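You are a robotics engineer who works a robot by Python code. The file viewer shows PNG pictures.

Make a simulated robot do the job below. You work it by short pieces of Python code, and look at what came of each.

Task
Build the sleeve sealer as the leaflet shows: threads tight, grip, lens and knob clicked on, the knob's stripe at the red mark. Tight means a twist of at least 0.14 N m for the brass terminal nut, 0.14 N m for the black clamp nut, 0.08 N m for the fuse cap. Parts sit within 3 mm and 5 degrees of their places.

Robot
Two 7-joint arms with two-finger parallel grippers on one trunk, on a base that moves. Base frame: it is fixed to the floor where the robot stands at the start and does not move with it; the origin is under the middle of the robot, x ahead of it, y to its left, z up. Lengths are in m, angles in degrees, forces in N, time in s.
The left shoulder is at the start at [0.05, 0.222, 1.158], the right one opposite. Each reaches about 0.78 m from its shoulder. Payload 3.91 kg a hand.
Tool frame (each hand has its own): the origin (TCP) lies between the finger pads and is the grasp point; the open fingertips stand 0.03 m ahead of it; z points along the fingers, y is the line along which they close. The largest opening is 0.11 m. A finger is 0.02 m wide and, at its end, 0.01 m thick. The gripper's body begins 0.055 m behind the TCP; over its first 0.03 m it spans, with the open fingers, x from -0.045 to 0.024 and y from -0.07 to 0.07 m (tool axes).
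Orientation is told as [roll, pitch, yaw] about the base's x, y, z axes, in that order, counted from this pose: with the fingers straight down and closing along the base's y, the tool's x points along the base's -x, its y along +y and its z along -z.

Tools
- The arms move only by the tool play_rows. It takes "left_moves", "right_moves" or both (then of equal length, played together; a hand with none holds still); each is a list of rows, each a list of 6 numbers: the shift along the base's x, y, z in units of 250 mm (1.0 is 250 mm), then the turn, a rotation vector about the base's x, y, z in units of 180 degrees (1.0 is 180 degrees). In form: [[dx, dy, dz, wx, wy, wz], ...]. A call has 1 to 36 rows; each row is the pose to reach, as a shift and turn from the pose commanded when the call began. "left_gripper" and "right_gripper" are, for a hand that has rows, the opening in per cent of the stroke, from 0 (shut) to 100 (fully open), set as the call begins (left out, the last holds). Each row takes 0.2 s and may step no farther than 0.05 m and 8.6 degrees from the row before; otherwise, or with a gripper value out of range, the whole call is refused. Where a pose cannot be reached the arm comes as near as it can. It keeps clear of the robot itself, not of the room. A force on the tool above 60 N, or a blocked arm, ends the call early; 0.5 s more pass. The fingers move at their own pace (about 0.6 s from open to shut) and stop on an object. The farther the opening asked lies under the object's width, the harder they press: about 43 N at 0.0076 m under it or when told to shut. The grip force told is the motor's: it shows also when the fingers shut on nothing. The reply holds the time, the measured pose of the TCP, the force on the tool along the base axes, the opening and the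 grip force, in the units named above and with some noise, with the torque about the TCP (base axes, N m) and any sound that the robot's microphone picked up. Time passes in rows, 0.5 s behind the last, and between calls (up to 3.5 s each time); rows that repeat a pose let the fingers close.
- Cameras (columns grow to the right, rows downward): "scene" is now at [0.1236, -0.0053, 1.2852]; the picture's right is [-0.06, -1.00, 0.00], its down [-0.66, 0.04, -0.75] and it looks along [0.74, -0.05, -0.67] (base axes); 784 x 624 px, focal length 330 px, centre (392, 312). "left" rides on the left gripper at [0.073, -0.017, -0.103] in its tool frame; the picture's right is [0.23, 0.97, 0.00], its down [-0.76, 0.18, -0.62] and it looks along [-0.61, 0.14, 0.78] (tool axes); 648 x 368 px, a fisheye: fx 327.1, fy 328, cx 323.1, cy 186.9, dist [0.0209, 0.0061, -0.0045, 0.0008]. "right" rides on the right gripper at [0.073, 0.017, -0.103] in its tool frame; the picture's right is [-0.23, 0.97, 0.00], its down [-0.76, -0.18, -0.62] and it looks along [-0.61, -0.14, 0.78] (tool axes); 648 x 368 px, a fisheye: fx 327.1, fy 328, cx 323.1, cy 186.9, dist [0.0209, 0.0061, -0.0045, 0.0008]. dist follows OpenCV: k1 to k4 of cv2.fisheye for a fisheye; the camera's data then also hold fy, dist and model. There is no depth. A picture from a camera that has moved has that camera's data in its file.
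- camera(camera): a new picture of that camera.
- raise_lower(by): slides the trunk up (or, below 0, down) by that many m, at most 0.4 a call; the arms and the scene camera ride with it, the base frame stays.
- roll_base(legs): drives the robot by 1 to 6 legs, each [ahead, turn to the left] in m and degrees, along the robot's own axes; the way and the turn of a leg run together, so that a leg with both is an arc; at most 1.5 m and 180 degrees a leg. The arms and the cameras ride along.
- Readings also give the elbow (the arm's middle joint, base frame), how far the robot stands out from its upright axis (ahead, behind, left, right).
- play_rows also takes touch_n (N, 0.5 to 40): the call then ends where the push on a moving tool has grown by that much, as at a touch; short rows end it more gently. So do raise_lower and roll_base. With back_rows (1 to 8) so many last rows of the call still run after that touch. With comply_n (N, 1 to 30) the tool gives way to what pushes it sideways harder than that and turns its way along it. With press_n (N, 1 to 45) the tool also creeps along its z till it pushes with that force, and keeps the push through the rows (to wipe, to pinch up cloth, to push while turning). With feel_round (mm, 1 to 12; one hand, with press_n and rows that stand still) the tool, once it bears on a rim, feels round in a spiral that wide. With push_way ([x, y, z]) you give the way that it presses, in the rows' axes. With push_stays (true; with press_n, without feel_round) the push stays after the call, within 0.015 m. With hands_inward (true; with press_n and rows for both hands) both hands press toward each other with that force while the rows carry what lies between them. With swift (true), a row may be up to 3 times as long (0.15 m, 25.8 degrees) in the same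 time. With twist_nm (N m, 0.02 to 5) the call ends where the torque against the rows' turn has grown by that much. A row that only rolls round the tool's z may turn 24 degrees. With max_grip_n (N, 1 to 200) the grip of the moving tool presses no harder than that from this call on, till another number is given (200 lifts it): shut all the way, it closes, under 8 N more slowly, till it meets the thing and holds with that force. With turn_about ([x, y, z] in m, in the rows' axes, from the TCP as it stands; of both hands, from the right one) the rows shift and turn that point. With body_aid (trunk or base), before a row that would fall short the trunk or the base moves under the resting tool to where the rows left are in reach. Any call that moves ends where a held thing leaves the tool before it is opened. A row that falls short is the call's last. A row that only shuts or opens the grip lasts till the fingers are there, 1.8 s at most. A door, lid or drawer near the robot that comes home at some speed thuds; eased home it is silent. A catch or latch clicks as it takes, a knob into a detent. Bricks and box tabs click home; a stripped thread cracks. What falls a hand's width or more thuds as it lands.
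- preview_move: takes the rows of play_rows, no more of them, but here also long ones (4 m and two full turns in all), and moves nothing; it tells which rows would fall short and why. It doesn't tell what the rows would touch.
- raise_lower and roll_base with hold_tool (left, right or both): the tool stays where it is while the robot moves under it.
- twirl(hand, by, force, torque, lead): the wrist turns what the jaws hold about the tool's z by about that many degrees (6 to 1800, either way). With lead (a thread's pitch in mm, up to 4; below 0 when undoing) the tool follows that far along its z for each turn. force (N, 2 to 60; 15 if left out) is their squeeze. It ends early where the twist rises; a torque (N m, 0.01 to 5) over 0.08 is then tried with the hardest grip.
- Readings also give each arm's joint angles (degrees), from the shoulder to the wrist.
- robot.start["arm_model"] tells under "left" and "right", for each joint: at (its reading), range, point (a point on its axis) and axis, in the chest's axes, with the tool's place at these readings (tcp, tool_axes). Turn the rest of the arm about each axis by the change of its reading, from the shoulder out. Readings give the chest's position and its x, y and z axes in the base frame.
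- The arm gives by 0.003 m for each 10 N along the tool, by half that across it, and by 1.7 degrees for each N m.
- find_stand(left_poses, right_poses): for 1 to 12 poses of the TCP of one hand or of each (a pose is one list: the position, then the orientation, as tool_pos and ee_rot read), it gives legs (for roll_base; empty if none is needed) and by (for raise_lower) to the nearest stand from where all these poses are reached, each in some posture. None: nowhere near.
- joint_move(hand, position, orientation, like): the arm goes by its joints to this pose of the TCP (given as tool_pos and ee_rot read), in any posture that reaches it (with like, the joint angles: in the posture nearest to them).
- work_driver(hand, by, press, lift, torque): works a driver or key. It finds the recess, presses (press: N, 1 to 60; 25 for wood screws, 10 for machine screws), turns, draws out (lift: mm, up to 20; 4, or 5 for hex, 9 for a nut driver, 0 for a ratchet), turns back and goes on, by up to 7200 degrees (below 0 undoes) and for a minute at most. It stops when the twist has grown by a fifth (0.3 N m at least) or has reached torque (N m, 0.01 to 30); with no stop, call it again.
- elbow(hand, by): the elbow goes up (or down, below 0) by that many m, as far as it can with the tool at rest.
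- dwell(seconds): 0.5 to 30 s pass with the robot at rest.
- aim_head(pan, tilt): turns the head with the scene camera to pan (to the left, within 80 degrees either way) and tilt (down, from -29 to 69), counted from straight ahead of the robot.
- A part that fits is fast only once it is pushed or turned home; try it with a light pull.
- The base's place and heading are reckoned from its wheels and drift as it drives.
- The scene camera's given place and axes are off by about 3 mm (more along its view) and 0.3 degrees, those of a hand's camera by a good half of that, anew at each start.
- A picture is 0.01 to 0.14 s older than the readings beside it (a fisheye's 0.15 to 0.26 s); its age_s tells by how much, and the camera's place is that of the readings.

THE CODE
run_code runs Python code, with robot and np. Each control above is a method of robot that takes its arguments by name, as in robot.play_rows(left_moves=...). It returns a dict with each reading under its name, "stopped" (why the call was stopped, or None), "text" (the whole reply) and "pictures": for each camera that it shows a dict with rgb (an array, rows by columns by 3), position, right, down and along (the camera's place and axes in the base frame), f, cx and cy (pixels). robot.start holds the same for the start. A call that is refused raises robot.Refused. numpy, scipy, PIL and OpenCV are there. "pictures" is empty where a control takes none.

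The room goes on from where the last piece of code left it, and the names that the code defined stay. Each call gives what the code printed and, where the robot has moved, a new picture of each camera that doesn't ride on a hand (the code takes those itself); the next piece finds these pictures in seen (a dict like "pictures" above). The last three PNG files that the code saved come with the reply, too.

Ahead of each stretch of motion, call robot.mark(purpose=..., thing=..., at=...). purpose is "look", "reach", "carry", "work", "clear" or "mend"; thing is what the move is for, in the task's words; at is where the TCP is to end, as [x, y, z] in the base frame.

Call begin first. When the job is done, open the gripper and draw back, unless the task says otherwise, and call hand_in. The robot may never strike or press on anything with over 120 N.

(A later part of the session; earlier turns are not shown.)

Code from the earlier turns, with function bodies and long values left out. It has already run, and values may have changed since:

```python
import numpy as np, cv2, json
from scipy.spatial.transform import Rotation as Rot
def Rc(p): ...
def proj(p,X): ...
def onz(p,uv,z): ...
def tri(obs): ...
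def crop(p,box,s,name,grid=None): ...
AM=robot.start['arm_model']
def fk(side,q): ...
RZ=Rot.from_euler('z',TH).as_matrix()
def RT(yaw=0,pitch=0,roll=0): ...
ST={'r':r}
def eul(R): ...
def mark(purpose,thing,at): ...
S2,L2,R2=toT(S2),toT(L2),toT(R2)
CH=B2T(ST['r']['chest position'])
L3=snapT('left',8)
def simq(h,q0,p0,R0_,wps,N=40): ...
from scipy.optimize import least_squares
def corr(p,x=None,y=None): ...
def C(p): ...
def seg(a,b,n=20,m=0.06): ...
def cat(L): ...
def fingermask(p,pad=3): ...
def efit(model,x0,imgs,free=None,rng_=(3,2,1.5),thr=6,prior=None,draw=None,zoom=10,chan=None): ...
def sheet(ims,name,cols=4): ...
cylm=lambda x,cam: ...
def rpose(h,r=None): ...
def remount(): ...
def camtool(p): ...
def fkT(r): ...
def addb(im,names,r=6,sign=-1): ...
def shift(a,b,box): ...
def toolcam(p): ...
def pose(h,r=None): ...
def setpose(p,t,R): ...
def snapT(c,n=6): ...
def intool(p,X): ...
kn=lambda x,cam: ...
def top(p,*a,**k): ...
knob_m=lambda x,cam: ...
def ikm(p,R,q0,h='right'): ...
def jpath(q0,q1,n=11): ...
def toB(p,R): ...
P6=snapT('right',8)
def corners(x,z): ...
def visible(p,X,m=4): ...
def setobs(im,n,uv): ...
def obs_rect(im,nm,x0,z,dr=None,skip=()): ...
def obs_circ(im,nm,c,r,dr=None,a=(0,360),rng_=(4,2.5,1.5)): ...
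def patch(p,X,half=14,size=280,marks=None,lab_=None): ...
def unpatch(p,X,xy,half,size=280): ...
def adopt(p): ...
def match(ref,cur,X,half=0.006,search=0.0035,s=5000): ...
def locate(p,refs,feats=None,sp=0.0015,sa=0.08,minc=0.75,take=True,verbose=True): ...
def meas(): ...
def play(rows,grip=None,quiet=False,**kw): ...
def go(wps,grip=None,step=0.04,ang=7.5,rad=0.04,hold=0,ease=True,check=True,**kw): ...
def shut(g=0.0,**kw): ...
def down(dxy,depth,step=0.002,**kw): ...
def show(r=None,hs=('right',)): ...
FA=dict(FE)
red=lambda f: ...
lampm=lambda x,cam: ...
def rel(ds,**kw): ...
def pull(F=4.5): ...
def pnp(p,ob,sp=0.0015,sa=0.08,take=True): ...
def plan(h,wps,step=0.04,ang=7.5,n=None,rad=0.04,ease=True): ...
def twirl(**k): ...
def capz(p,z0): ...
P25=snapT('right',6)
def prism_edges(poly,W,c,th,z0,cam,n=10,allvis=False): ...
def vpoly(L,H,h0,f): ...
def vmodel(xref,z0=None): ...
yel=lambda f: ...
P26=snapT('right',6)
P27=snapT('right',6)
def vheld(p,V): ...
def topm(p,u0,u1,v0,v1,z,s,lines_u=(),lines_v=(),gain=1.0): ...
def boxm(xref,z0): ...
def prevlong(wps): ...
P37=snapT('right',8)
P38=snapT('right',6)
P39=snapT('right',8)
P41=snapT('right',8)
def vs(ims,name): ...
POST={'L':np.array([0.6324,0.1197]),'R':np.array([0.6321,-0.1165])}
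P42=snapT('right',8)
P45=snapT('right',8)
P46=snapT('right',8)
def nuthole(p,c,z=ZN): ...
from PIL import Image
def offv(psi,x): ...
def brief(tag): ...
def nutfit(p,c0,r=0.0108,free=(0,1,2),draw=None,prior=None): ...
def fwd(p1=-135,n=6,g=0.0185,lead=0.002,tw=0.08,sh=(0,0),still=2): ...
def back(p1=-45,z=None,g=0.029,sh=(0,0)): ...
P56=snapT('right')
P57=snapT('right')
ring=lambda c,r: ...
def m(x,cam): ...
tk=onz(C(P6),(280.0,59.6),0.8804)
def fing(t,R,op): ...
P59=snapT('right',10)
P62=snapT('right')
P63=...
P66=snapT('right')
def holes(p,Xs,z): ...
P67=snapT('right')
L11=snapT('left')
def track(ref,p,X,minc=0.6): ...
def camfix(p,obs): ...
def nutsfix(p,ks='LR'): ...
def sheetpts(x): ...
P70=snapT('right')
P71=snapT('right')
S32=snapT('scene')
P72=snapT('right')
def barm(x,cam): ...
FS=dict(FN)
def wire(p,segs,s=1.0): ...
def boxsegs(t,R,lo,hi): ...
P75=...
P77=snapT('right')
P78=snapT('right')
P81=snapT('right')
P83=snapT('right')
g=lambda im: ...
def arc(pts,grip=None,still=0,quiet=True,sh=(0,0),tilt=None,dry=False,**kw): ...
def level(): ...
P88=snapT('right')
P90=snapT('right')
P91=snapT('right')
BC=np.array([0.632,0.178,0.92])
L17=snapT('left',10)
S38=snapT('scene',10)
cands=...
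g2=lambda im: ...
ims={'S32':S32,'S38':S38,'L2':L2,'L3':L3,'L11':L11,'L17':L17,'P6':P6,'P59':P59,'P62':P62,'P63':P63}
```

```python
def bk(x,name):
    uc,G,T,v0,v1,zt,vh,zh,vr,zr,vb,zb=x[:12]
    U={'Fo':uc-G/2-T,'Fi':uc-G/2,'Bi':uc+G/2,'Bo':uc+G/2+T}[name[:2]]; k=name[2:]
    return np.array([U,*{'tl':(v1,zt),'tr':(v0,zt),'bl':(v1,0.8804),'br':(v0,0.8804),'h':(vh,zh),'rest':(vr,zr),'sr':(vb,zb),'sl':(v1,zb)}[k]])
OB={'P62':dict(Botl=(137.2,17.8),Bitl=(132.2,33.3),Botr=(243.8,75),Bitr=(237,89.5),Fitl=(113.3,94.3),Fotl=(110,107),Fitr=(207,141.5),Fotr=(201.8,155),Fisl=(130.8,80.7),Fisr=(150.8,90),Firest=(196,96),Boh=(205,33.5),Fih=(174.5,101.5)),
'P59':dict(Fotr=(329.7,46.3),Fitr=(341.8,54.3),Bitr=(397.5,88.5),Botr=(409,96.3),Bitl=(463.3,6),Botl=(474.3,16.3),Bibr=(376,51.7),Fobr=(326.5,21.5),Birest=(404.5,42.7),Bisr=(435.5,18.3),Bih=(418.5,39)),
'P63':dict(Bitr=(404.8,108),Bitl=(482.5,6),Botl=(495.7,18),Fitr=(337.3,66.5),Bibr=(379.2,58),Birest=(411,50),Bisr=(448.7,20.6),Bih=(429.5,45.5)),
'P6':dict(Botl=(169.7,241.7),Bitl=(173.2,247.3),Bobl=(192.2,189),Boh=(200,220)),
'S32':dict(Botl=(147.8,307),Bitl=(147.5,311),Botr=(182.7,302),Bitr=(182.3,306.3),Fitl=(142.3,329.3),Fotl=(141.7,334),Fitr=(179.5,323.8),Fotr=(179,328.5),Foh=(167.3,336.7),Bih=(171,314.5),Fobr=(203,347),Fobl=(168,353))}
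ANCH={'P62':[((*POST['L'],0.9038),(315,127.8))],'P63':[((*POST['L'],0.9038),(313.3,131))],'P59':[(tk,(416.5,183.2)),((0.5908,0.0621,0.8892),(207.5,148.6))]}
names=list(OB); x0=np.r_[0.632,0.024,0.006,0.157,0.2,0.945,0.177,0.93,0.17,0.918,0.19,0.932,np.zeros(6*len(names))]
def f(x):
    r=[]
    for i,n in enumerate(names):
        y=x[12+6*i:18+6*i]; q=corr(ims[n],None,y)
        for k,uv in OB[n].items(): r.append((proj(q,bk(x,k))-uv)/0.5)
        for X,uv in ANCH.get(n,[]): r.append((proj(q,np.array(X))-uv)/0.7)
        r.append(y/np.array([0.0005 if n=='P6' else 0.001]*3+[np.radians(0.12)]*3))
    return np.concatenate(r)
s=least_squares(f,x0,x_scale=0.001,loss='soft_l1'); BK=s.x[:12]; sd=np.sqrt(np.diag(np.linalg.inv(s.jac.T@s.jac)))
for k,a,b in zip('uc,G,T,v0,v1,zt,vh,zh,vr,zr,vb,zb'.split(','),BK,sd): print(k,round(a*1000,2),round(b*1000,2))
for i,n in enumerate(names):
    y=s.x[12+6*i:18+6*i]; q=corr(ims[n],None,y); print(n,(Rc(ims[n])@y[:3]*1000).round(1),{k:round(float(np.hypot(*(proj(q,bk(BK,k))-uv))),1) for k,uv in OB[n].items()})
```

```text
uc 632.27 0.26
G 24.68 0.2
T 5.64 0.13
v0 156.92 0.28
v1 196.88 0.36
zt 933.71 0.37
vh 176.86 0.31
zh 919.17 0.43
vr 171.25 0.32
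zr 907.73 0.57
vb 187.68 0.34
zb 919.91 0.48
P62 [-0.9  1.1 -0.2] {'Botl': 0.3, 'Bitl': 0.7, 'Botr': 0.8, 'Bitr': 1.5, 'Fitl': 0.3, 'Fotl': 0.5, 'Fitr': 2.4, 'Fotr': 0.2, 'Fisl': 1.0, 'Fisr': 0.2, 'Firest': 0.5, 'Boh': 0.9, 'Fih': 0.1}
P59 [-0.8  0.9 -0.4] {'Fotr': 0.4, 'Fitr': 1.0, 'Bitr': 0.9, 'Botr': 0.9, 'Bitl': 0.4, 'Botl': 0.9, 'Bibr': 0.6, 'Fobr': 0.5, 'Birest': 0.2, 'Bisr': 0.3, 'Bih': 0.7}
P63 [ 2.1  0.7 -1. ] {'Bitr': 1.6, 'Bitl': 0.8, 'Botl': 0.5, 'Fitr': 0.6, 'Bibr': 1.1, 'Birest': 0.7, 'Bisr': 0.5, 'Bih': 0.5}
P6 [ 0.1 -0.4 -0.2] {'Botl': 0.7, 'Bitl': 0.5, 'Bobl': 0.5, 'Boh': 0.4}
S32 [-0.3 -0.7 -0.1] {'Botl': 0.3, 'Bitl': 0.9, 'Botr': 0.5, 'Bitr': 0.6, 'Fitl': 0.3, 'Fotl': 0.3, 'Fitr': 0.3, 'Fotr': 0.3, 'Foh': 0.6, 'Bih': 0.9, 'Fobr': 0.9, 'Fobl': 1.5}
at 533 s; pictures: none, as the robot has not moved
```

```python
EY=np.array([0.868,-0.229,0.852]); PG=np.array([0.872,-0.545,0.868])
for n,p in cands:
    if p['cam']=='right':
        a=proj(C(p),EY); b=proj(C(p),PG); fm=p.get('fm'); 
        if fm is None: fm=p['fm']=fingermask(p)
        ok=lambda a: 0<a[0]<647 and 0<a[1]<367 and fm[int(a[1]),int(a[0])]>0
        if ok(a) or ok(b): print(n,'eye' if ok(a) else '',a.round(0),'peg' if ok(b) else '',b.round(0))
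sheet([patch(p,EY,h_,400) for p,h_ in ((P25,30),(P26,45),(P78,25),(P90,25),(S32,20),(S38,20))]+[patch(p,PG,h_,400) for p,h_ in ((P25,25),(S32,20),(S38,20))],'a.png',3)
```

```text
P25 eye [597.  71.] peg [627. 268.]
P26 eye [153.  37.]  [691.  67.]
P27 eye [121.  57.]  [729.  92.]
P37 eye [592. 205.]  [528. 348.]
P38 eye [601. 218.]  [531. 360.]
P50 eye [640. 108.] peg [607. 298.]
P54 eye [638. 127.]  [597. 309.]
P78 eye [593. 253.]  [532. 364.]
P87 eye [619. 191.]  [604. 316.]
P89  [770.  38.] peg [641. 316.]
P90 eye [582. 239.]  [528. 353.]
P91 eye [588. 245.]  [530. 358.]
at 533 s; pictures: a.png
```

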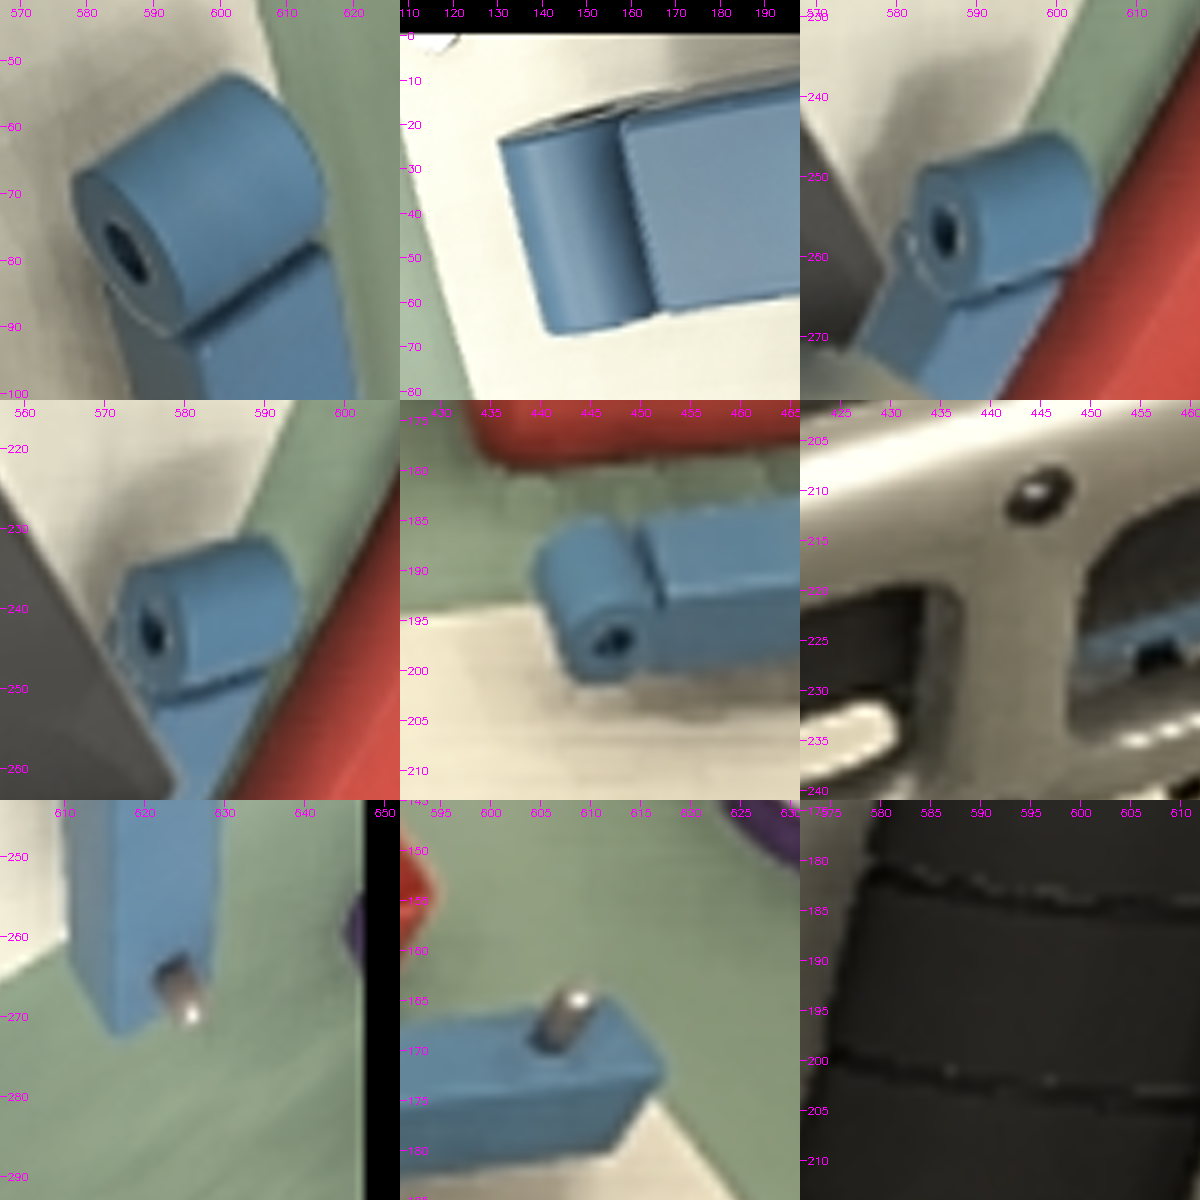

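```python
T_=lambda obs: tri([(C(p),uv) for p,uv in obs])
for k,obs in dict(hole=[(P25,(586,79)),(P78,(586,257)),(P90,(576,243.3)),(S32,(447.3,197.2))],pegtop=[(P25,(626,269.5)),(S32,(609,164.7))],pegbase=[(P25,(623.5,264)),(S32,(606,169))],endtf=[(P25,(617,272.5)),(S32,(617.3,171.8))],endbf=[(P25,(610.7,262)),(S32,(612.3,180))],padl=[(P67,(606.5,112)),(S32,(491,201.5)),(P39,(484,51))]).items():
    X,res=T_(obs); print(k,(X*1000).round(1),res)
def armm(x,cam):
    ue,ve,ze,th,W,zt,zb,re=x[:8]; c,s=np.cos(np.radians(th)),np.sin(np.radians(th)); eu=np.array([c,s,0]); ev=np.array([-s,c,0]); o=np.array([ue,ve,0]); ez=np.array([0,0,1.])
    out=[seg(o+eu*a*W/2-ev*0.015+ez*zt,o+eu*a*W/2-ev*0.32+ez*zt,50) for a in (-1,1)]
    if cam[0]<ue-0.03:
        out.append(seg(o-eu*W/2-ev*0.015+ez*zb,o-eu*W/2-ev*0.32+ez*zb,40))
        a=np.linspace(0,2*np.pi,16,endpoint=False)
        out.append((o-eu*W/2+ez*ze+0.0032*(np.outer(np.cos(a),ev)+np.outer(np.sin(a),ez)),np.outer(-np.sin(a),ev)+np.outer(np.cos(a),ez)))
        a=np.linspace(-1.8,1.8,16)
        out.append((o-eu*W/2+ez*ze+re*(np.outer(np.cos(a),ev)+np.outer(np.sin(a),ez)),np.outer(-np.sin(a),ev)+np.outer(np.cos(a),ez)))
    return cat(out)
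x0=[0.868,-0.229,0.852,0,0.022,0.861,0.843,0.0105]
for p in (P26,P39,P45,P66): 
    q=C(p)
sheet([np.hstack([topm(p,0.84,0.90,-0.58,-0.20,0.861,3500)]) for p in (P26,P27,P45,P39,S32)],'a.png',1)
```

```text
hole [ 855.6 -227.8  854.6] [array([0.2, 0.6]), array([0.2, 0.1]), array([-0.4, -0.5]), array([-0.1, -0.1])]
pegtop [ 867.2 -534.9  872.1] [array([0.1, 0.1]), array([-0. ,  0.1])]
pegbase [ 868.  -535.1  862.9] [array([-0.1, -0.1]), array([ 0. , -0.1])]
endtf [ 857.6 -552.6  862.2] [array([-0.1, -0. ]), array([ 0. , -0.1])]
endbf [ 858.1 -554.6  842.9] [array([0.2, 0.1]), array([-0.1,  0.2])]
padl [ 860.5 -319.4  825.4] [array([0.5, 0.4]), array([0.2, 0.2]), array([ 0.3, -0.7])]
at 533 s; pictures: a.png
```

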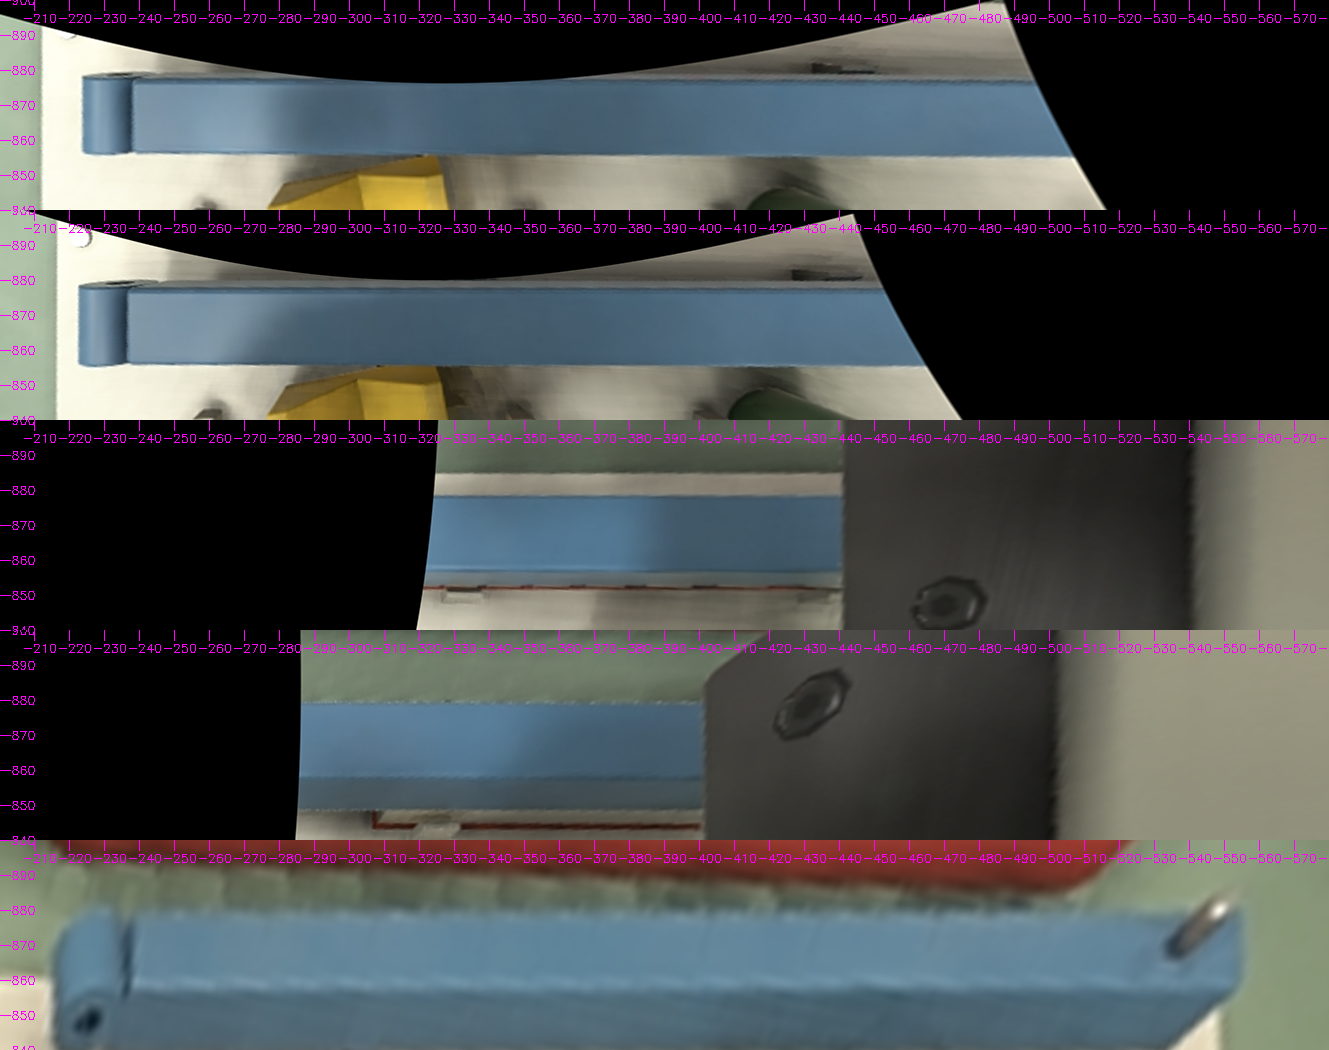

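```python
x0=[0.867,-0.2285,0.853,0,0.022,0.8625,0.8435,0.0105]
dr=[]
AR,info=efit(armm,x0,[P26,P27,P39,P41,P45,P46,P66,P67,P78,P90,P91,P37,P38],rng_=(4,2.5,1.5),draw=dr,zoom=1.2); print(np.round(AR*[1000,1000,1000,1,1000,1000,1000,1000],2),info)
def wirearm(x):
    ue,ve,ze,th,W,zt,zb,re=x[:8]; P,_=armm(x,np.array([0,0,0])); return P
mk=wirearm(AR)
sheet([patch(p,EY,h_,400,marks=mk) for p,h_ in ((P25,30),(P26,45),(P78,25),(P90,25),(S32,20),(P38,25))],'a.png',3)
```

```text
[ 867.3  -228.07  853.1    -0.14   21.96  862.31  843.98    9.83] (507, 0.27)
at 533 s; pictures: a.png
```

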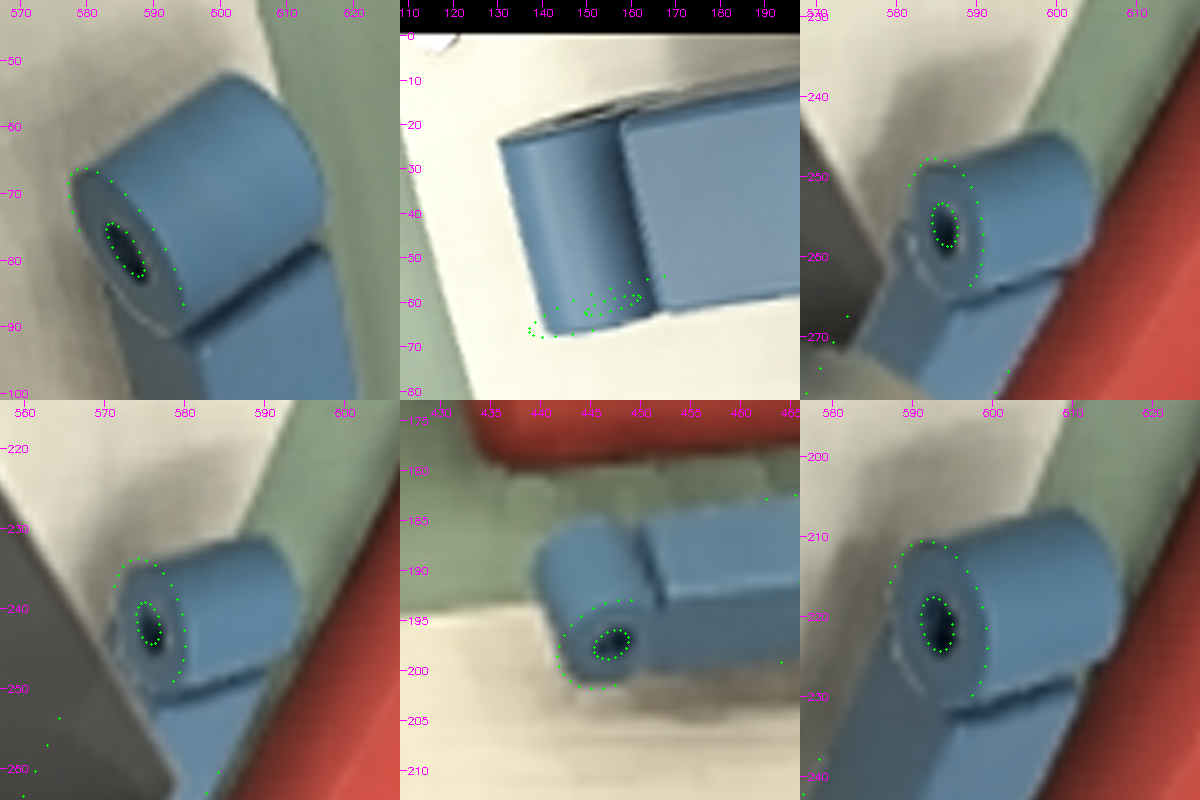

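```python
print(CH); CH0=CH.copy(); CH=RZ.T@np.array(ST['r']['chest position']); print(CH)
q0=ST['r']['right_joint angles']; t,R=pose('right'); print(fk('right',q0)[0]+CH-t)
def Rfrom(z,x):
    z=np.array(z,float); z/=np.linalg.norm(z); x=np.array(x,float); x=x-z*(x@z); x/=np.linalg.norm(x); return np.c_[x,np.cross(z,x),z]
def Rins(al,be):
    a,b=np.radians([al,be]); return Rfrom((np.cos(a),np.sin(a)*np.sin(b),-np.sin(a)*np.cos(b)),(1,0,0))
def Rpick(al,hd):
    a,h=np.radians([al,hd]); return Rfrom((np.sin(a)*np.cos(h),np.sin(a)*np.sin(h),-np.cos(a)),(0,0,-1))
HP=np.array([0.005,-0.00026,0.0255]); PINC=np.array([0.7811,-0.5637,0.8745]); HOLE=np.array([0.6143,0.1769,0.9192])
for al in (45,55,65):
    for be in (0,20,35,50):
        Ri=Rins(al,be); pi_=HOLE-[0.0075,0,0]-Ri@HP
        o=simq('right',q0,t,R,[(pi_+[-0.045,0,0.03],Ri),(pi_+[-0.045,0,0],Ri),(pi_,Ri)],61)
        print(al,be,o[40][0].round(0),round(o[40][1],4),o[-1][0].round(0),round(o[-1][1],4),o[-1][2].round(2))
    for hd in (-90,-60):
        Rk=Rpick(al,hd); pk=PINC-Rk@HP
        o=simq('right',q0,t,R,[(pk+[0,0,0.06],Rk),(pk,Rk)],41); print('  pick',al,hd,o[-1][0].round(0),round(o[-1][1],4),o[-1][2].round(2))
```

```text
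[ 0.29539499 -0.03446853  1.1588    ]
[ 0.29544895 -0.03468553  1.2315    ]
[-0.00131679 -0.00042618 -0.00077387]
45 0 [  53.  -19. -107.   86. -160.  111.  113.] 0.1263 [  56.  -19. -105.   82. -160.  107.  109.] 0.1082 [ 0.57 -0.14  1.07]
45 20 [  61.  -19. -112.   96. -160.  101.  135.] 0.0737 [  64.  -19. -111.   93. -160.   94.  132.] 0.0399 [ 0.59 -0.14  1.11]
45 35 [  71.  -19. -121.  103. -160.   93.  158.] 0.0764 [  76.  -19. -121.   99. -160.   85.  158.] 0.0446 [ 0.61 -0.14  1.15]
45 50 [  74.  -19. -127.  107. -160.   90.  168.] 0.1232 [  77.  -19. -127.  104. -160.   82.  168.] 0.1026 [ 0.61 -0.14  1.16]
  pick 45 -90 [  81.   50. -117.   69. -126.   78.  -54.] 0.0 [ 0.55 -0.47  1.19]
  pick 45 -60 [  85.   63. -123.   88. -144.   62.  -64.] 0.0 [ 0.49 -0.51  1.21]
55 0 [  49.  -19.  -98.   86. -160.  111.  104.] 0.1035 [  52.  -19.  -95.   82. -160.  106.  100.] 0.0847 [ 0.56 -0.14  1.06]
55 20 [  57.  -19. -104.   99. -160.   96.  124.] 0.0088 [  60.  -17. -101.   95. -159.   90.  121.] 0.0 [ 0.58 -0.15  1.09]
55 35 [  73.  -19. -116.  106. -160.   82.  153.] 0.0003 [  75.  -15. -115.  102. -159.   75.  150.] 0.0 [ 0.62 -0.16  1.15]
55 50 [  78.  -18. -125.  111. -160.   77.  168.] 0.0883 [  79.  -14. -124.  107. -160.   69.  168.] 0.0855 [ 0.62 -0.17  1.17]
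  pick 55 -90 [  80.   44. -123.   67. -130.   82.  -47.] 0.0 [ 0.56 -0.45  1.18]
  pick 55 -60 [  86.   59. -131.   89. -155.   67.  -50.] 0.0 [ 0.51 -0.5   1.21]
65 0 [  47.  -19.  -90.   85. -156.  110.   99.] 0.0916 [  54.  -19.  -90.   80. -150.  104.   97.] 0.0766 [ 0.57 -0.14  1.07]
65 20 [  56.  -16.  -97.  100. -153.   92.  117.] 0.0 [  58.  -14.  -94.   95. -151.   86.  112.] 0.0 [ 0.59 -0.17  1.08]
65 35 [  61.   -9. -104.  108. -160.   77.  132.] 0.0003 [  63.   -6. -102.  103. -157.   70.  128.] 0.0 [ 0.61 -0.21  1.09]
65 50 [  79.  -11. -122.  113. -160.   63.  168.] 0.0747 [  81.   -8. -122.  108. -160.   55.  168.] 0.0721 [ 0.63 -0.2   1.17]
  pick 65 -90 [  78.   38. -129.   63. -133.   86.  -41.] 0.0 [ 0.58 -0.43  1.17]
  pick 65 -60 [  86.   52. -141.   88. -160.   74.  -38.] 0.0003 [ 0.54 -0.48  1.2 ]
at 533 s; pictures: none, as the robot has not moved
```

```python
def Rins(al,be,s=1):
    a,b=np.radians([al,be]); return Rfrom((np.cos(a),np.sin(a)*np.sin(b),-np.sin(a)*np.cos(b)),(s,0,0))
def Rpick(al,hd,s=1):
    a,h=np.radians([al,hd]); return Rfrom((np.sin(a)*np.cos(h),np.sin(a)*np.sin(h),-np.cos(a)),(0,0,-s))
rg=np.array(AM['right']['range']); marg=lambda q: np.minimum(q-rg[:,0],rg[:,1]-q).min()
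for zc in (1.2315,1.16):
  CH[2]=zc
  for s_ in (-1,):
    HPs=HP*[s_,1,1]
    for al in (45,55,65):
        for be in (20,35,50,65):
            Ri=Rins(al,be,s_); pi_=HOLE-[0.0075,0,0]-Ri@HPs
            o=simq('right',q0,t,R,[(pi_+[-0.045,0,0.03],Ri),(pi_+[-0.045,0,0],Ri),(pi_,Ri)],46)
            print(zc,s_,al,be,o[30][0].round(0),round(o[30][1],3),o[-1][0].round(0),round(o[-1][1],3),'m',round(min(marg(o[30][0]),marg(o[-1][0]))))
CH[2]=1.2315
```

```text
1.2315 -1 45 20 [  61.  -19. -112.   96. -160.  101.  -45.] 0.075 [  64.  -19. -111.   93. -160.   94.  -48.] 0.041 m 4
1.2315 -1 45 35 [  71.  -19. -121.  103. -160.   93.  -22.] 0.077 [  75.  -19. -121.   99. -160.   85.  -22.] 0.045 m 4
1.2315 -1 45 50 [  80.  -19. -131.  107. -160.   90.    5.] 0.138 [  85.  -19. -132.  104. -160.   82.    7.] 0.119 m 4
1.2315 -1 45 65 [  83.  -19. -141.  110. -160.   97.   29.] 0.23 [  87.  -19. -143.  107. -160.   90.   33.] 0.22 m 4
1.2315 -1 55 20 [  57.  -19. -104.   99. -160.   96.  -56.] 0.01 [  60.  -17. -101.   95. -159.   90.  -59.] 0.0 m 4
1.2315 -1 55 35 [  73.  -19. -116.  106. -160.   82.  -27.] 0.0 [  75.  -15. -115.  102. -159.   75.  -30.] 0.0 m 4
1.2315 -1 55 50 [  87.  -19. -130.  111. -160.   76.    7.] 0.1 [  92.  -19. -132.  107. -160.   68.   11.] 0.091 m 4
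1.2315 -1 55 65 [  90.  -19. -142.  115. -160.   87.   35.] 0.236 [  94.  -19. -143.  111. -160.   80.   40.] 0.229 m 4
1.2315 -1 65 20 [  70.  -19. -105.  100. -141.   84.  -51.] 0.0 [  72.  -16. -104.   95. -140.   78.  -56.] 0.0 m 4
1.2315 -1 65 35 [  87.  -19. -119.  108. -149.   64.  -21.] 0.0 [  89.  -16. -119.  103. -148.   57.  -25.] 0.0 m 4
1.2315 -1 65 50 [  93.  -19. -130.  112. -160.   61.    9.] 0.077 [  95.  -18. -132.  108. -160.   53.   10.] 0.075 m 4
1.2315 -1 65 65 [  96.  -19. -143.  119. -160.   77.   42.] 0.254 [  98.  -19. -143.  114. -160.   70.   45.] 0.247 m 4
1.16 -1 45 20 [  63.  -19. -101.  103. -160.  109.  -54.] 0.07 [  66.  -19.  -99.   99. -160.  103.  -57.] 0.031 m 4
1.16 -1 45 35 [  73.  -19. -108.  109. -160.  100.  -32.] 0.041 [  76.  -19. -107.  106. -160.   92.  -34.] 0.0 m 4
1.16 -1 45 50 [  86.  -19. -118.  114. -160.   93.   -4.] 0.07 [  92.  -19. -120.  111. -160.   84.   -1.] 0.042 m 4
1.16 -1 45 65 [  94.  -19. -128.  117. -160.   95.   24.] 0.154 [  99.  -19. -131.  114. -160.   87.   28.] 0.141 m 4
1.16 -1 55 20 [  56.  -19.  -92.  104. -160.  107.  -64.] 0.028 [  58.  -18.  -89.  101. -159.  101.  -69.] 0.0 m 4
1.16 -1 55 35 [  81.  -19. -106.  112. -150.   87.  -30.] 0.0 [  83.  -14. -106.  109. -150.   80.  -34.] 0.0 m 4
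1.16 -1 55 50 [  93.  -19. -117.  117. -160.   78.   -2.] 0.016 [ 101.  -19. -121.  114. -160.   67.    4.] 0.006 m 4
1.16 -1 55 65 [ 103.  -19. -129.  121. -160.   82.   31.] 0.15 [ 107.  -19. -133.  118. -160.   75.   36.] 0.153 m 4
1.16 -1 65 20 [  78.  -19.  -96.  104. -133.   90.  -52.] 0.004 [  79.  -16.  -95.  100. -132.   85.  -58.] 0.0 m 4
1.16 -1 65 35 [  94.  -16. -107.  113. -139.   69.  -27.] 0.0 [  94.  -12. -109.  109. -138.   62.  -32.] 0.0 m 7
1.16 -1 65 50 [  94.  -13. -116.  119. -160.   64.   -7.] 0.005 [  96.   -9. -117.  115. -160.   55.   -7.] 0.006 m 4
1.16 -1 65 65 [ 108.  -19. -131.  124. -160.   70.   37.] 0.166 [ 110.  -19. -135.  120. -160.   64.   40.] 0.177 m 4
at 533 s; pictures: none, as the robot has not moved
```

```python
def ikm(p,R,q0,it=150):
    "ik that also moves away from the limits"
    q=np.array(q0,float); pc=np.array(p)-CH
    for i in range(it):
        x,Rr,pts,axs=fk('right',q)
        e=np.r_[pc-x,0.3*Rot.from_matrix(R@Rr.T).as_rotvec()]
        J=np.vstack([np.cross(axs,x-pts).T,0.3*axs.T]); Ji=J.T@np.linalg.inv(J@J.T+1e-5*np.eye(6))
        gq=np.exp(-(q-rg[:,0])/10)-np.exp(-(rg[:,1]-q)/10); gq/=max(np.abs(gq).max(),1e-6)
        dq=Ji@e+(np.eye(7)-Ji@J)@gq*(0.04 if i<it-15 else 0)
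        dq*=min(1,0.25/np.abs(dq).max()); q=np.clip(q+np.degrees(dq),rg[:,0],rg[:,1])
    return q,np.linalg.norm(e),pts+CH
def turned(p,R,a):
    M=Rot.from_euler('z',-a,degrees=True).as_matrix(); return M@(p-CH)+CH,M@R
for a in (0,12):
  for zc in (1.2315,1.17):
    CH[2]=zc
    for al in (45,55,65,75):
        out=[]
        for be in (15,25,35,45):
            Ri=Rins(al,be,-1); pi_=HOLE-[0.0075,0,0]-Ri@(HP*[-1,1,1]); ms=[]
            for dd in (-0.045,0):
                q,e,pts=ikm(*turned(pi_+[dd,0,0],Ri,a),[75,-5,-105,100,-140,75,-40],80); ms.append(marg(q) if e<1e-3 else -1)
            out.append('%d:%3d'%(be,min(ms)))
        print('turn',a,'z',zc,'al',al,out)
CH[2]=1.2315
```

```text
turn 0 z 1.2315 al 45 ['15: -1', '25: -1', '35: -1', '45: -1']
turn 0 z 1.2315 al 55 ['15: -1', '25:  1', '35:  2', '45: -1']
turn 0 z 1.2315 al 65 ['15:  1', '25:  6', '35:  9', '45: -1']
turn 0 z 1.2315 al 75 ['15:  4', '25: 11', '35: 16', '45:  4']
turn 0 z 1.17 al 45 ['15: -1', '25: -1', '35: -1', '45: -1']
turn 0 z 1.17 al 55 ['15: -1', '25:  0', '35:  3', '45:  4']
turn 0 z 1.17 al 65 ['15:  0', '25:  5', '35: 10', '45:  6']
turn 0 z 1.17 al 75 ['15:  3', '25: 10', '35: 15', '45: 14']
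turn 12 z 1.2315 al 45 ['15:  0', '25:  1', '35:  1', '45:  0']
turn 12 z 1.2315 al 55 ['15:  4', '25:  7', '35:  7', '45:  0']
turn 12 z 1.2315 al 65 ['15:  9', '25: 13', '35: 10', '45: -1']
turn 12 z 1.2315 al 75 ['15: 14', '25: 19', '35: 15', '45: -1']
turn 12 z 1.17 al 45 ['15: -1', '25:  1', '35:  2', '45:  1']
turn 12 z 1.17 al 55 ['15:  3', '25:  7', '35:  9', '45:  6']
turn 12 z 1.17 al 65 ['15:  8', '25: 13', '35: 16', '45:  6']
turn 12 z 1.17 al 75 ['15: 13', '25: 19', '35: 24', '45: 10']
at 533 s; pictures: none, as the robot has not moved
```

```python
vs([topm(p,0.84,0.94,-0.46,-0.32,z,4000) for p,z in ((P45,0.86),(P46,0.86))],'a.png')
for hd in (-35,-45,-55,-65):
    Rk=Rpick(72,hd,-1); pk=PINC-Rk@(HP*[-1,1,1])
    o=simq('right',[81,10,-85,100,-98,95,0],np.array([0.632,0.002,0.95]),RT(-90),[((0.70,-0.40,1.0),Rpick(40,hd,-1)),(pk-Rk[:,2]*0.04+[0,0,0.02],Rk),(pk,Rk)],61); q,e,pts=ikm(pk,Rk,o[-1][0],80)
    print(hd,o[-1][0].round(0),round(o[-1][1],4),o[-1][2].round(2),'| best',q.round(0),round(marg(q)),pts[3].round(2))
```

```text
-35 [  88.   59. -143.   97. -160.   69.  151.] 0.1821 [ 0.51 -0.51  1.21] | best [  89.   57. -147.   96. -164.   68.  154.] 0 [ 0.52 -0.5   1.21]
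-45 [  87.   54. -143.   93. -160.   73.  151.] 0.1127 [ 0.53 -0.49  1.21] | best [  88.   52. -147.   92. -164.   73.  153.] 0 [ 0.54 -0.49  1.21]
-55 [  85.   49. -143.   88. -160.   78.  150.] 0.0469 [ 0.55 -0.47  1.2 ] | best [  86.   48. -147.   88. -164.   77.  151.] 0 [ 0.55 -0.47  1.2 ]
-65 [  80.   48. -136.   82. -160.   83.  145.] 0.0003 [ 0.55 -0.47  1.18] | best [  80.   48. -136.   82. -160.   83.  145.] 4 [ 0.55 -0.47  1.18]
at 533 s; pictures: a.png
```

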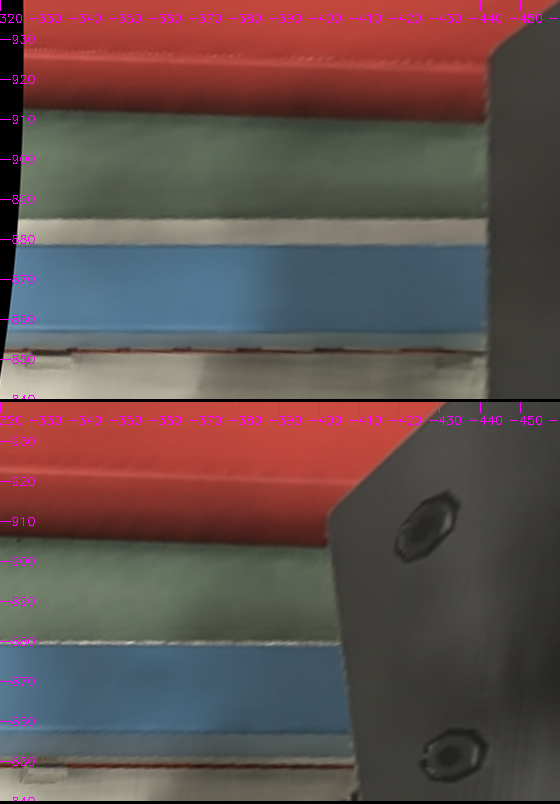

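```python
def armpt(x,s,du=0,z=None):
    c,sn=np.cos(np.radians(x[3])),np.sin(np.radians(x[3])); return np.array([x[0]+sn*s+c*du,x[1]-c*s+sn*du,x[2] if z is None else z])
AG=armpt(AR,0.172); Rg=RT(-90+AR[3]); t,R=pose('right'); tg=np.r_[AG[:2]+offv(-90,0),0.905]; print(tg)
wps=[(t+[0,0,0.035],None),((0.80,-0.33,0.97),Rg),(tg+[-0.003,0.003,0.035],Rg),(tg,Rg)]
mark('reach','blue arm',tg)
rows=plan('right',wps,0.04,7.5,None,0.025,True); rows=[[0.]*6]*2+rows+[rows[-1]]
pv=robot.preview_move(right_moves=rows)['text']; print(pv,len(rows))
if 'short' not in pv:
    r=play(rows,0.036)
    P92=snapT('right'); S39=snapT('scene'); locate(P92,[P26,P39,P45,P46,P56,P57,P66,P71],FA,minc=0.6)
    Image.fromarray(P92['rgb']).resize((1296,736),Image.LANCZOS).save('a.png')
```

```text
[ 0.86713117 -0.40006526  0.905     ]
every row is in reach 19
t 536.7 T [ 865.9 -399.9  905.1] ypr [-89.9  -0.1  -0.1] rd [-0.7 -0.9  0.6] F [-0.1 -0.6  0.4] M [-0.009  0.053  0.   ] open 0.0365 grip 0.1 q [74, 37, -88, 44, -94, 76, -82]
locate: too few ['stick']
at 537 s; pictures: scene, a.png
```

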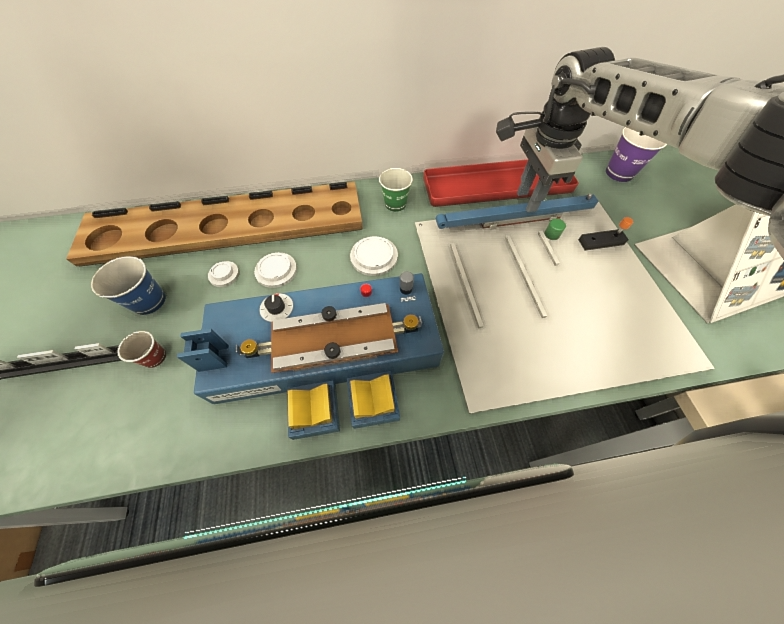

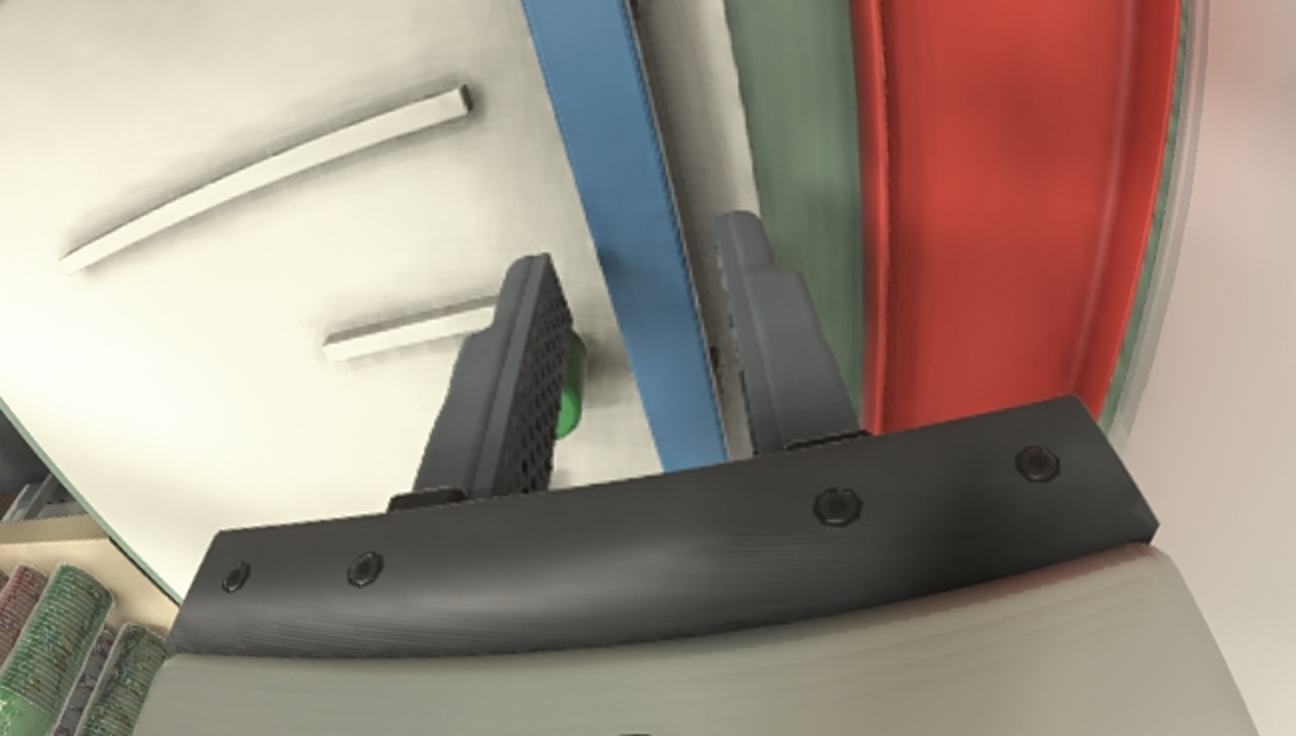

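```python
print(FA['stick'],FA['stick2'])
FK={}
for k,uv in dict(sB=(231,49),sF=(33,132),s3F=(165,175)).items():
    X=onz(C(P92),uv,0.831); obs=[]
    ref=P45 if k=='sB' else P56
    for p in (P39,P41,P45,P46,P56,P57,P66,P67,P71,P72,P88,P75,P26):
        m=match(P92,p,X)
        if m and m[0]>0.7: obs.append((C(p),m[1]))
    if len(obs)>=2:
        Y,res=tri(obs); FK[k]=(Y,proj(C(P92),X)); print(k,len(obs),(X*1000).round(1),(Y*1000).round(1),np.abs(res).max(1))
def beam(x,cam): return cat([seg(armpt(x,0.10,a*0.011,x[5]),armpt(x,0.24,a*0.011,x[5]),40) for a in (-1,1)])
pnp(P92,list(FK.values()),sp=0.0012)
dr=[]; x,info=efit(beam,AR,[P92],free=[0,3],draw=dr,zoom=3,rng_=(3,1.5,1.2)); print(armpt(x,0.172)*1000,x[3],info,armpt(AR,0.172)*1000,pose('right')[0]*1000)
Image.fromarray(dr[0]).save('a.png')
```

```text
(0.8265, -0.363, 0.831) (0.739, -0.429, 0.831)
sB 3 [ 825.  -358.6  831. ] [ 827.  -357.5  832.4] [0.2 0.4 0.4]
sF 4 [ 640.9 -357.9  831. ] [ 639.7 -357.6  831.7] [1.7 0.5 0.5 0.8]
pnp shift [2.48 1.4  2.97] res [0.2 0.4]
[ 867.42012809 -400.06380337  853.09607027] -0.2755079810488515 (76, 0.16) [ 866.8711669  -400.06525943  853.09607027] [ 868.3988382  -398.53877848  908.12801394]
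at 537 s; pictures: a.png
```

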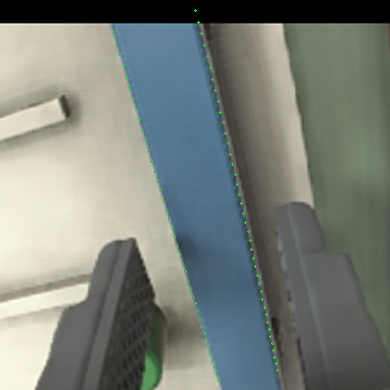

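```python
t,R=pose('right'); dyaw=-90+x[3]-eul(R)[0]; d=np.array([armpt(x,0.172)[0]+0.00026-t[0],0,-0.0268]); print(d*1000,dyaw)
mark('reach','blue arm',t+d)
r=rel([(*(d*k),dyaw*min(1,2*k)) for k in (0.4,0.8,0.97,1)])
r=shut(0.0)
P93=snapT('right'); S40=snapT('scene')
FK2={k:v[0] for k,v in FK.items()}
locate(P93,[P92],FK2,minc=0.6)
dr=[]; x2,info=efit(beam,x,[P93],free=[0,3],draw=dr,zoom=3,rng_=(3,1.5,1.2)); print(armpt(x2,0.172)*1000,x2[3],info,pose('right')[0]*1000)
EH=intool(P93,armpt(x2,0)); print(EH*1000)
Image.fromarray(P93['rgb']).resize((1296,736),Image.LANCZOS).save('a.png')
```

```text
[ -0.71871011   0.         -26.8       ] -0.42551911505599094
t 537.7 T [ 866.3 -400.6  878.5] ypr [-90.3  -0.1  -0.1] rd [-0.4 -0.8 -0.4] F [ 0.4 -0.8 -0.5] M [0.022 0.005 0.   ] open 0.0365 grip 0.1 q [72, 34, -88, 40, -94, 74, -84]
t 538.3 T [ 866.3 -400.6  878.4] ypr [-90.3  -0.1  -0.1] rd [-0.4 -0.7 -0.2] Fm [-0.  -0.1 -0.2] M [-0.007 -0.029 -0.04 ] open 0.0213 grip 43.5 q [72, 34, -88, 40, -94, 74, -84]
locate: shift [1.24 1.36 1.08] sd [0.31 0.38 0.66] res {'sB': 0.1, 'sF': 0.2}
[ 867.45947275 -400.06567915  853.09607027] -0.0655909856595335 (39, 0.17) [ 867.50764178 -399.26634858  879.50828917]
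[171.13819936  -0.87815792  26.79932108]
at 538 s; pictures: scene, a.png
```

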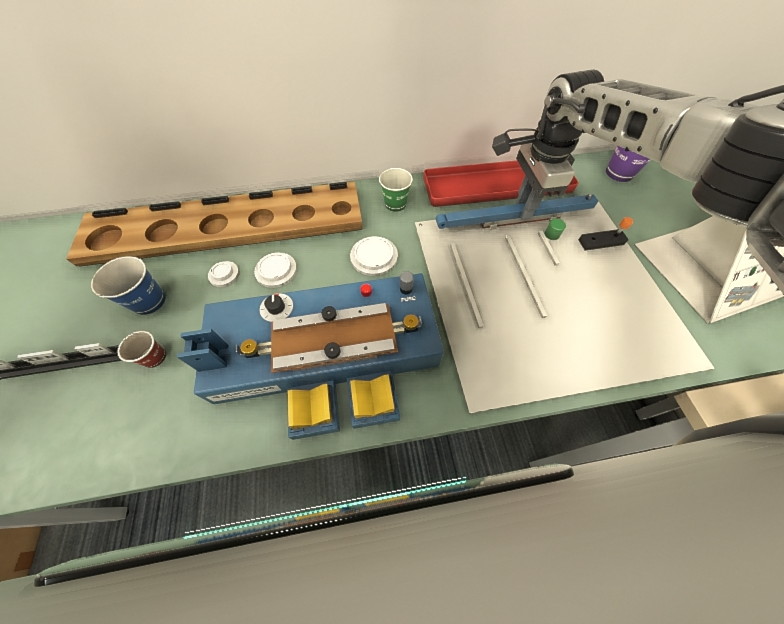

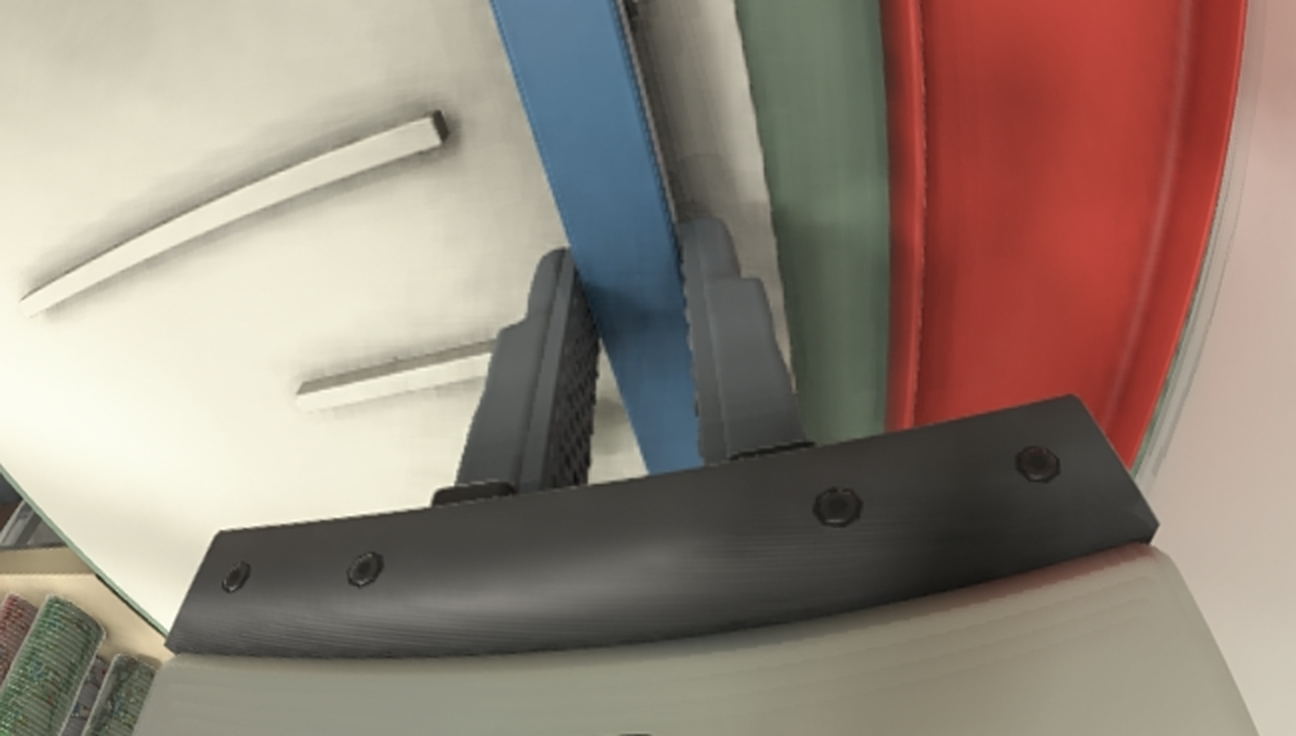

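```python
t,R=pose('right'); Rp=Rot.from_euler('z',-0.05-x2[3],degrees=True).as_matrix()@R
EYE=np.array([0.6323,0.1769,0.9192]); tg=EYE+[-0.0008,-0.001,0.029]-Rp@EH; print(tg)
mark('carry','blue arm',tg)
wps=[((t[0],t[1],0.92),None),((0.83,-0.34,1.0),Rp),((tg[0]+0.01,tg[1]-0.01,1.0),Rp),(tg,Rp)]
r=go(wps,rad=0.04,hold=2)
P94=snapT('right'); S41=snapT('scene',10); L18=snapT('left',10)
locate(P94,[P42,P70,P77,P81,P83,P90],FS,minc=0.55)
t,R=pose('right'); E=t+R@EH; print(E*1000,eul(R))
def eyem(x,cam,re=0.0093,W=0.0225):
    "eye: hole and rim on the face toward the camera, and the beam's top edges; x=u,v,z,yaw"
    th=np.radians(x[3]); eu=np.array([np.cos(th),np.sin(th),0]); ev=np.array([-np.sin(th),np.cos(th),0]); ez=np.array([0,0,1.]); o=np.array(x[:3]); s=-1 if cam[0]<x[0] else 1
    a=np.linspace(0,2*np.pi,16,endpoint=False); out=[(o+s*eu*W/2+0.0032*(np.outer(np.cos(a),ev)+np.outer(np.sin(a),ez)),np.outer(-np.sin(a),ev)+np.outer(np.cos(a),ez))]
    a=np.linspace(-2.2,2.2,20); out.append((o+s*eu*W/2+re*(np.outer(np.cos(a),ev)+np.outer(np.sin(a),ez)),np.outer(-np.sin(a),ev)+np.outer(np.cos(a),ez)))
    out+=[seg(o+eu*b*0.011-ev*0.012+ez*0.0092,o+eu*b*0.011-ev*0.08+ez*0.0092,16) for b in (-1,1)]
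    return cat(out)
bkp=np.array([bk(BK,a+b) for a in ('Fo','Fi','Bi','Bo') for b in ('tl','tr')]+[bk(BK,'Foh')])
sheet([g2(patch(p,E-[0,0.005,0.012],42,750,marks=np.vstack([eyem([*E,0],C(p)['position'])[0],bkp]))) for p in (S41,L18)],'a.png',2)
Image.fromarray(P94['rgb']).resize((1296,736),Image.LANCZOS).save('c.png')
```

```text
[0.63139785 0.00469941 0.97461222]
t 542.2 T [630.7   3.2 973.8] ypr [-90.3  -0.1  -0.1] rd [-0.3 -0.5 -0.2] Fm [ 0.1  0.3 -2.2] M [0.014 0.017 0.02 ] open 0.0213 grip 43.2 q [80, 9, -93, 104, -101, 88, 6]
locate: shift [0.89 1.86 0.28] sd [0.31 0.34 0.28] res {'lidhole': 0.2, 'matbl': 0.1, 'vb1': 0.2, 'vb2': 0.4, 'vb3': 0.2, 'lamp': 0.8, 'hFl': 0.1}
[631.76305653 176.28828145 947.40075598] [-90.3433183   -0.06255787  -0.02327604]
at 542 s; pictures: scene, a.png, c.png
```

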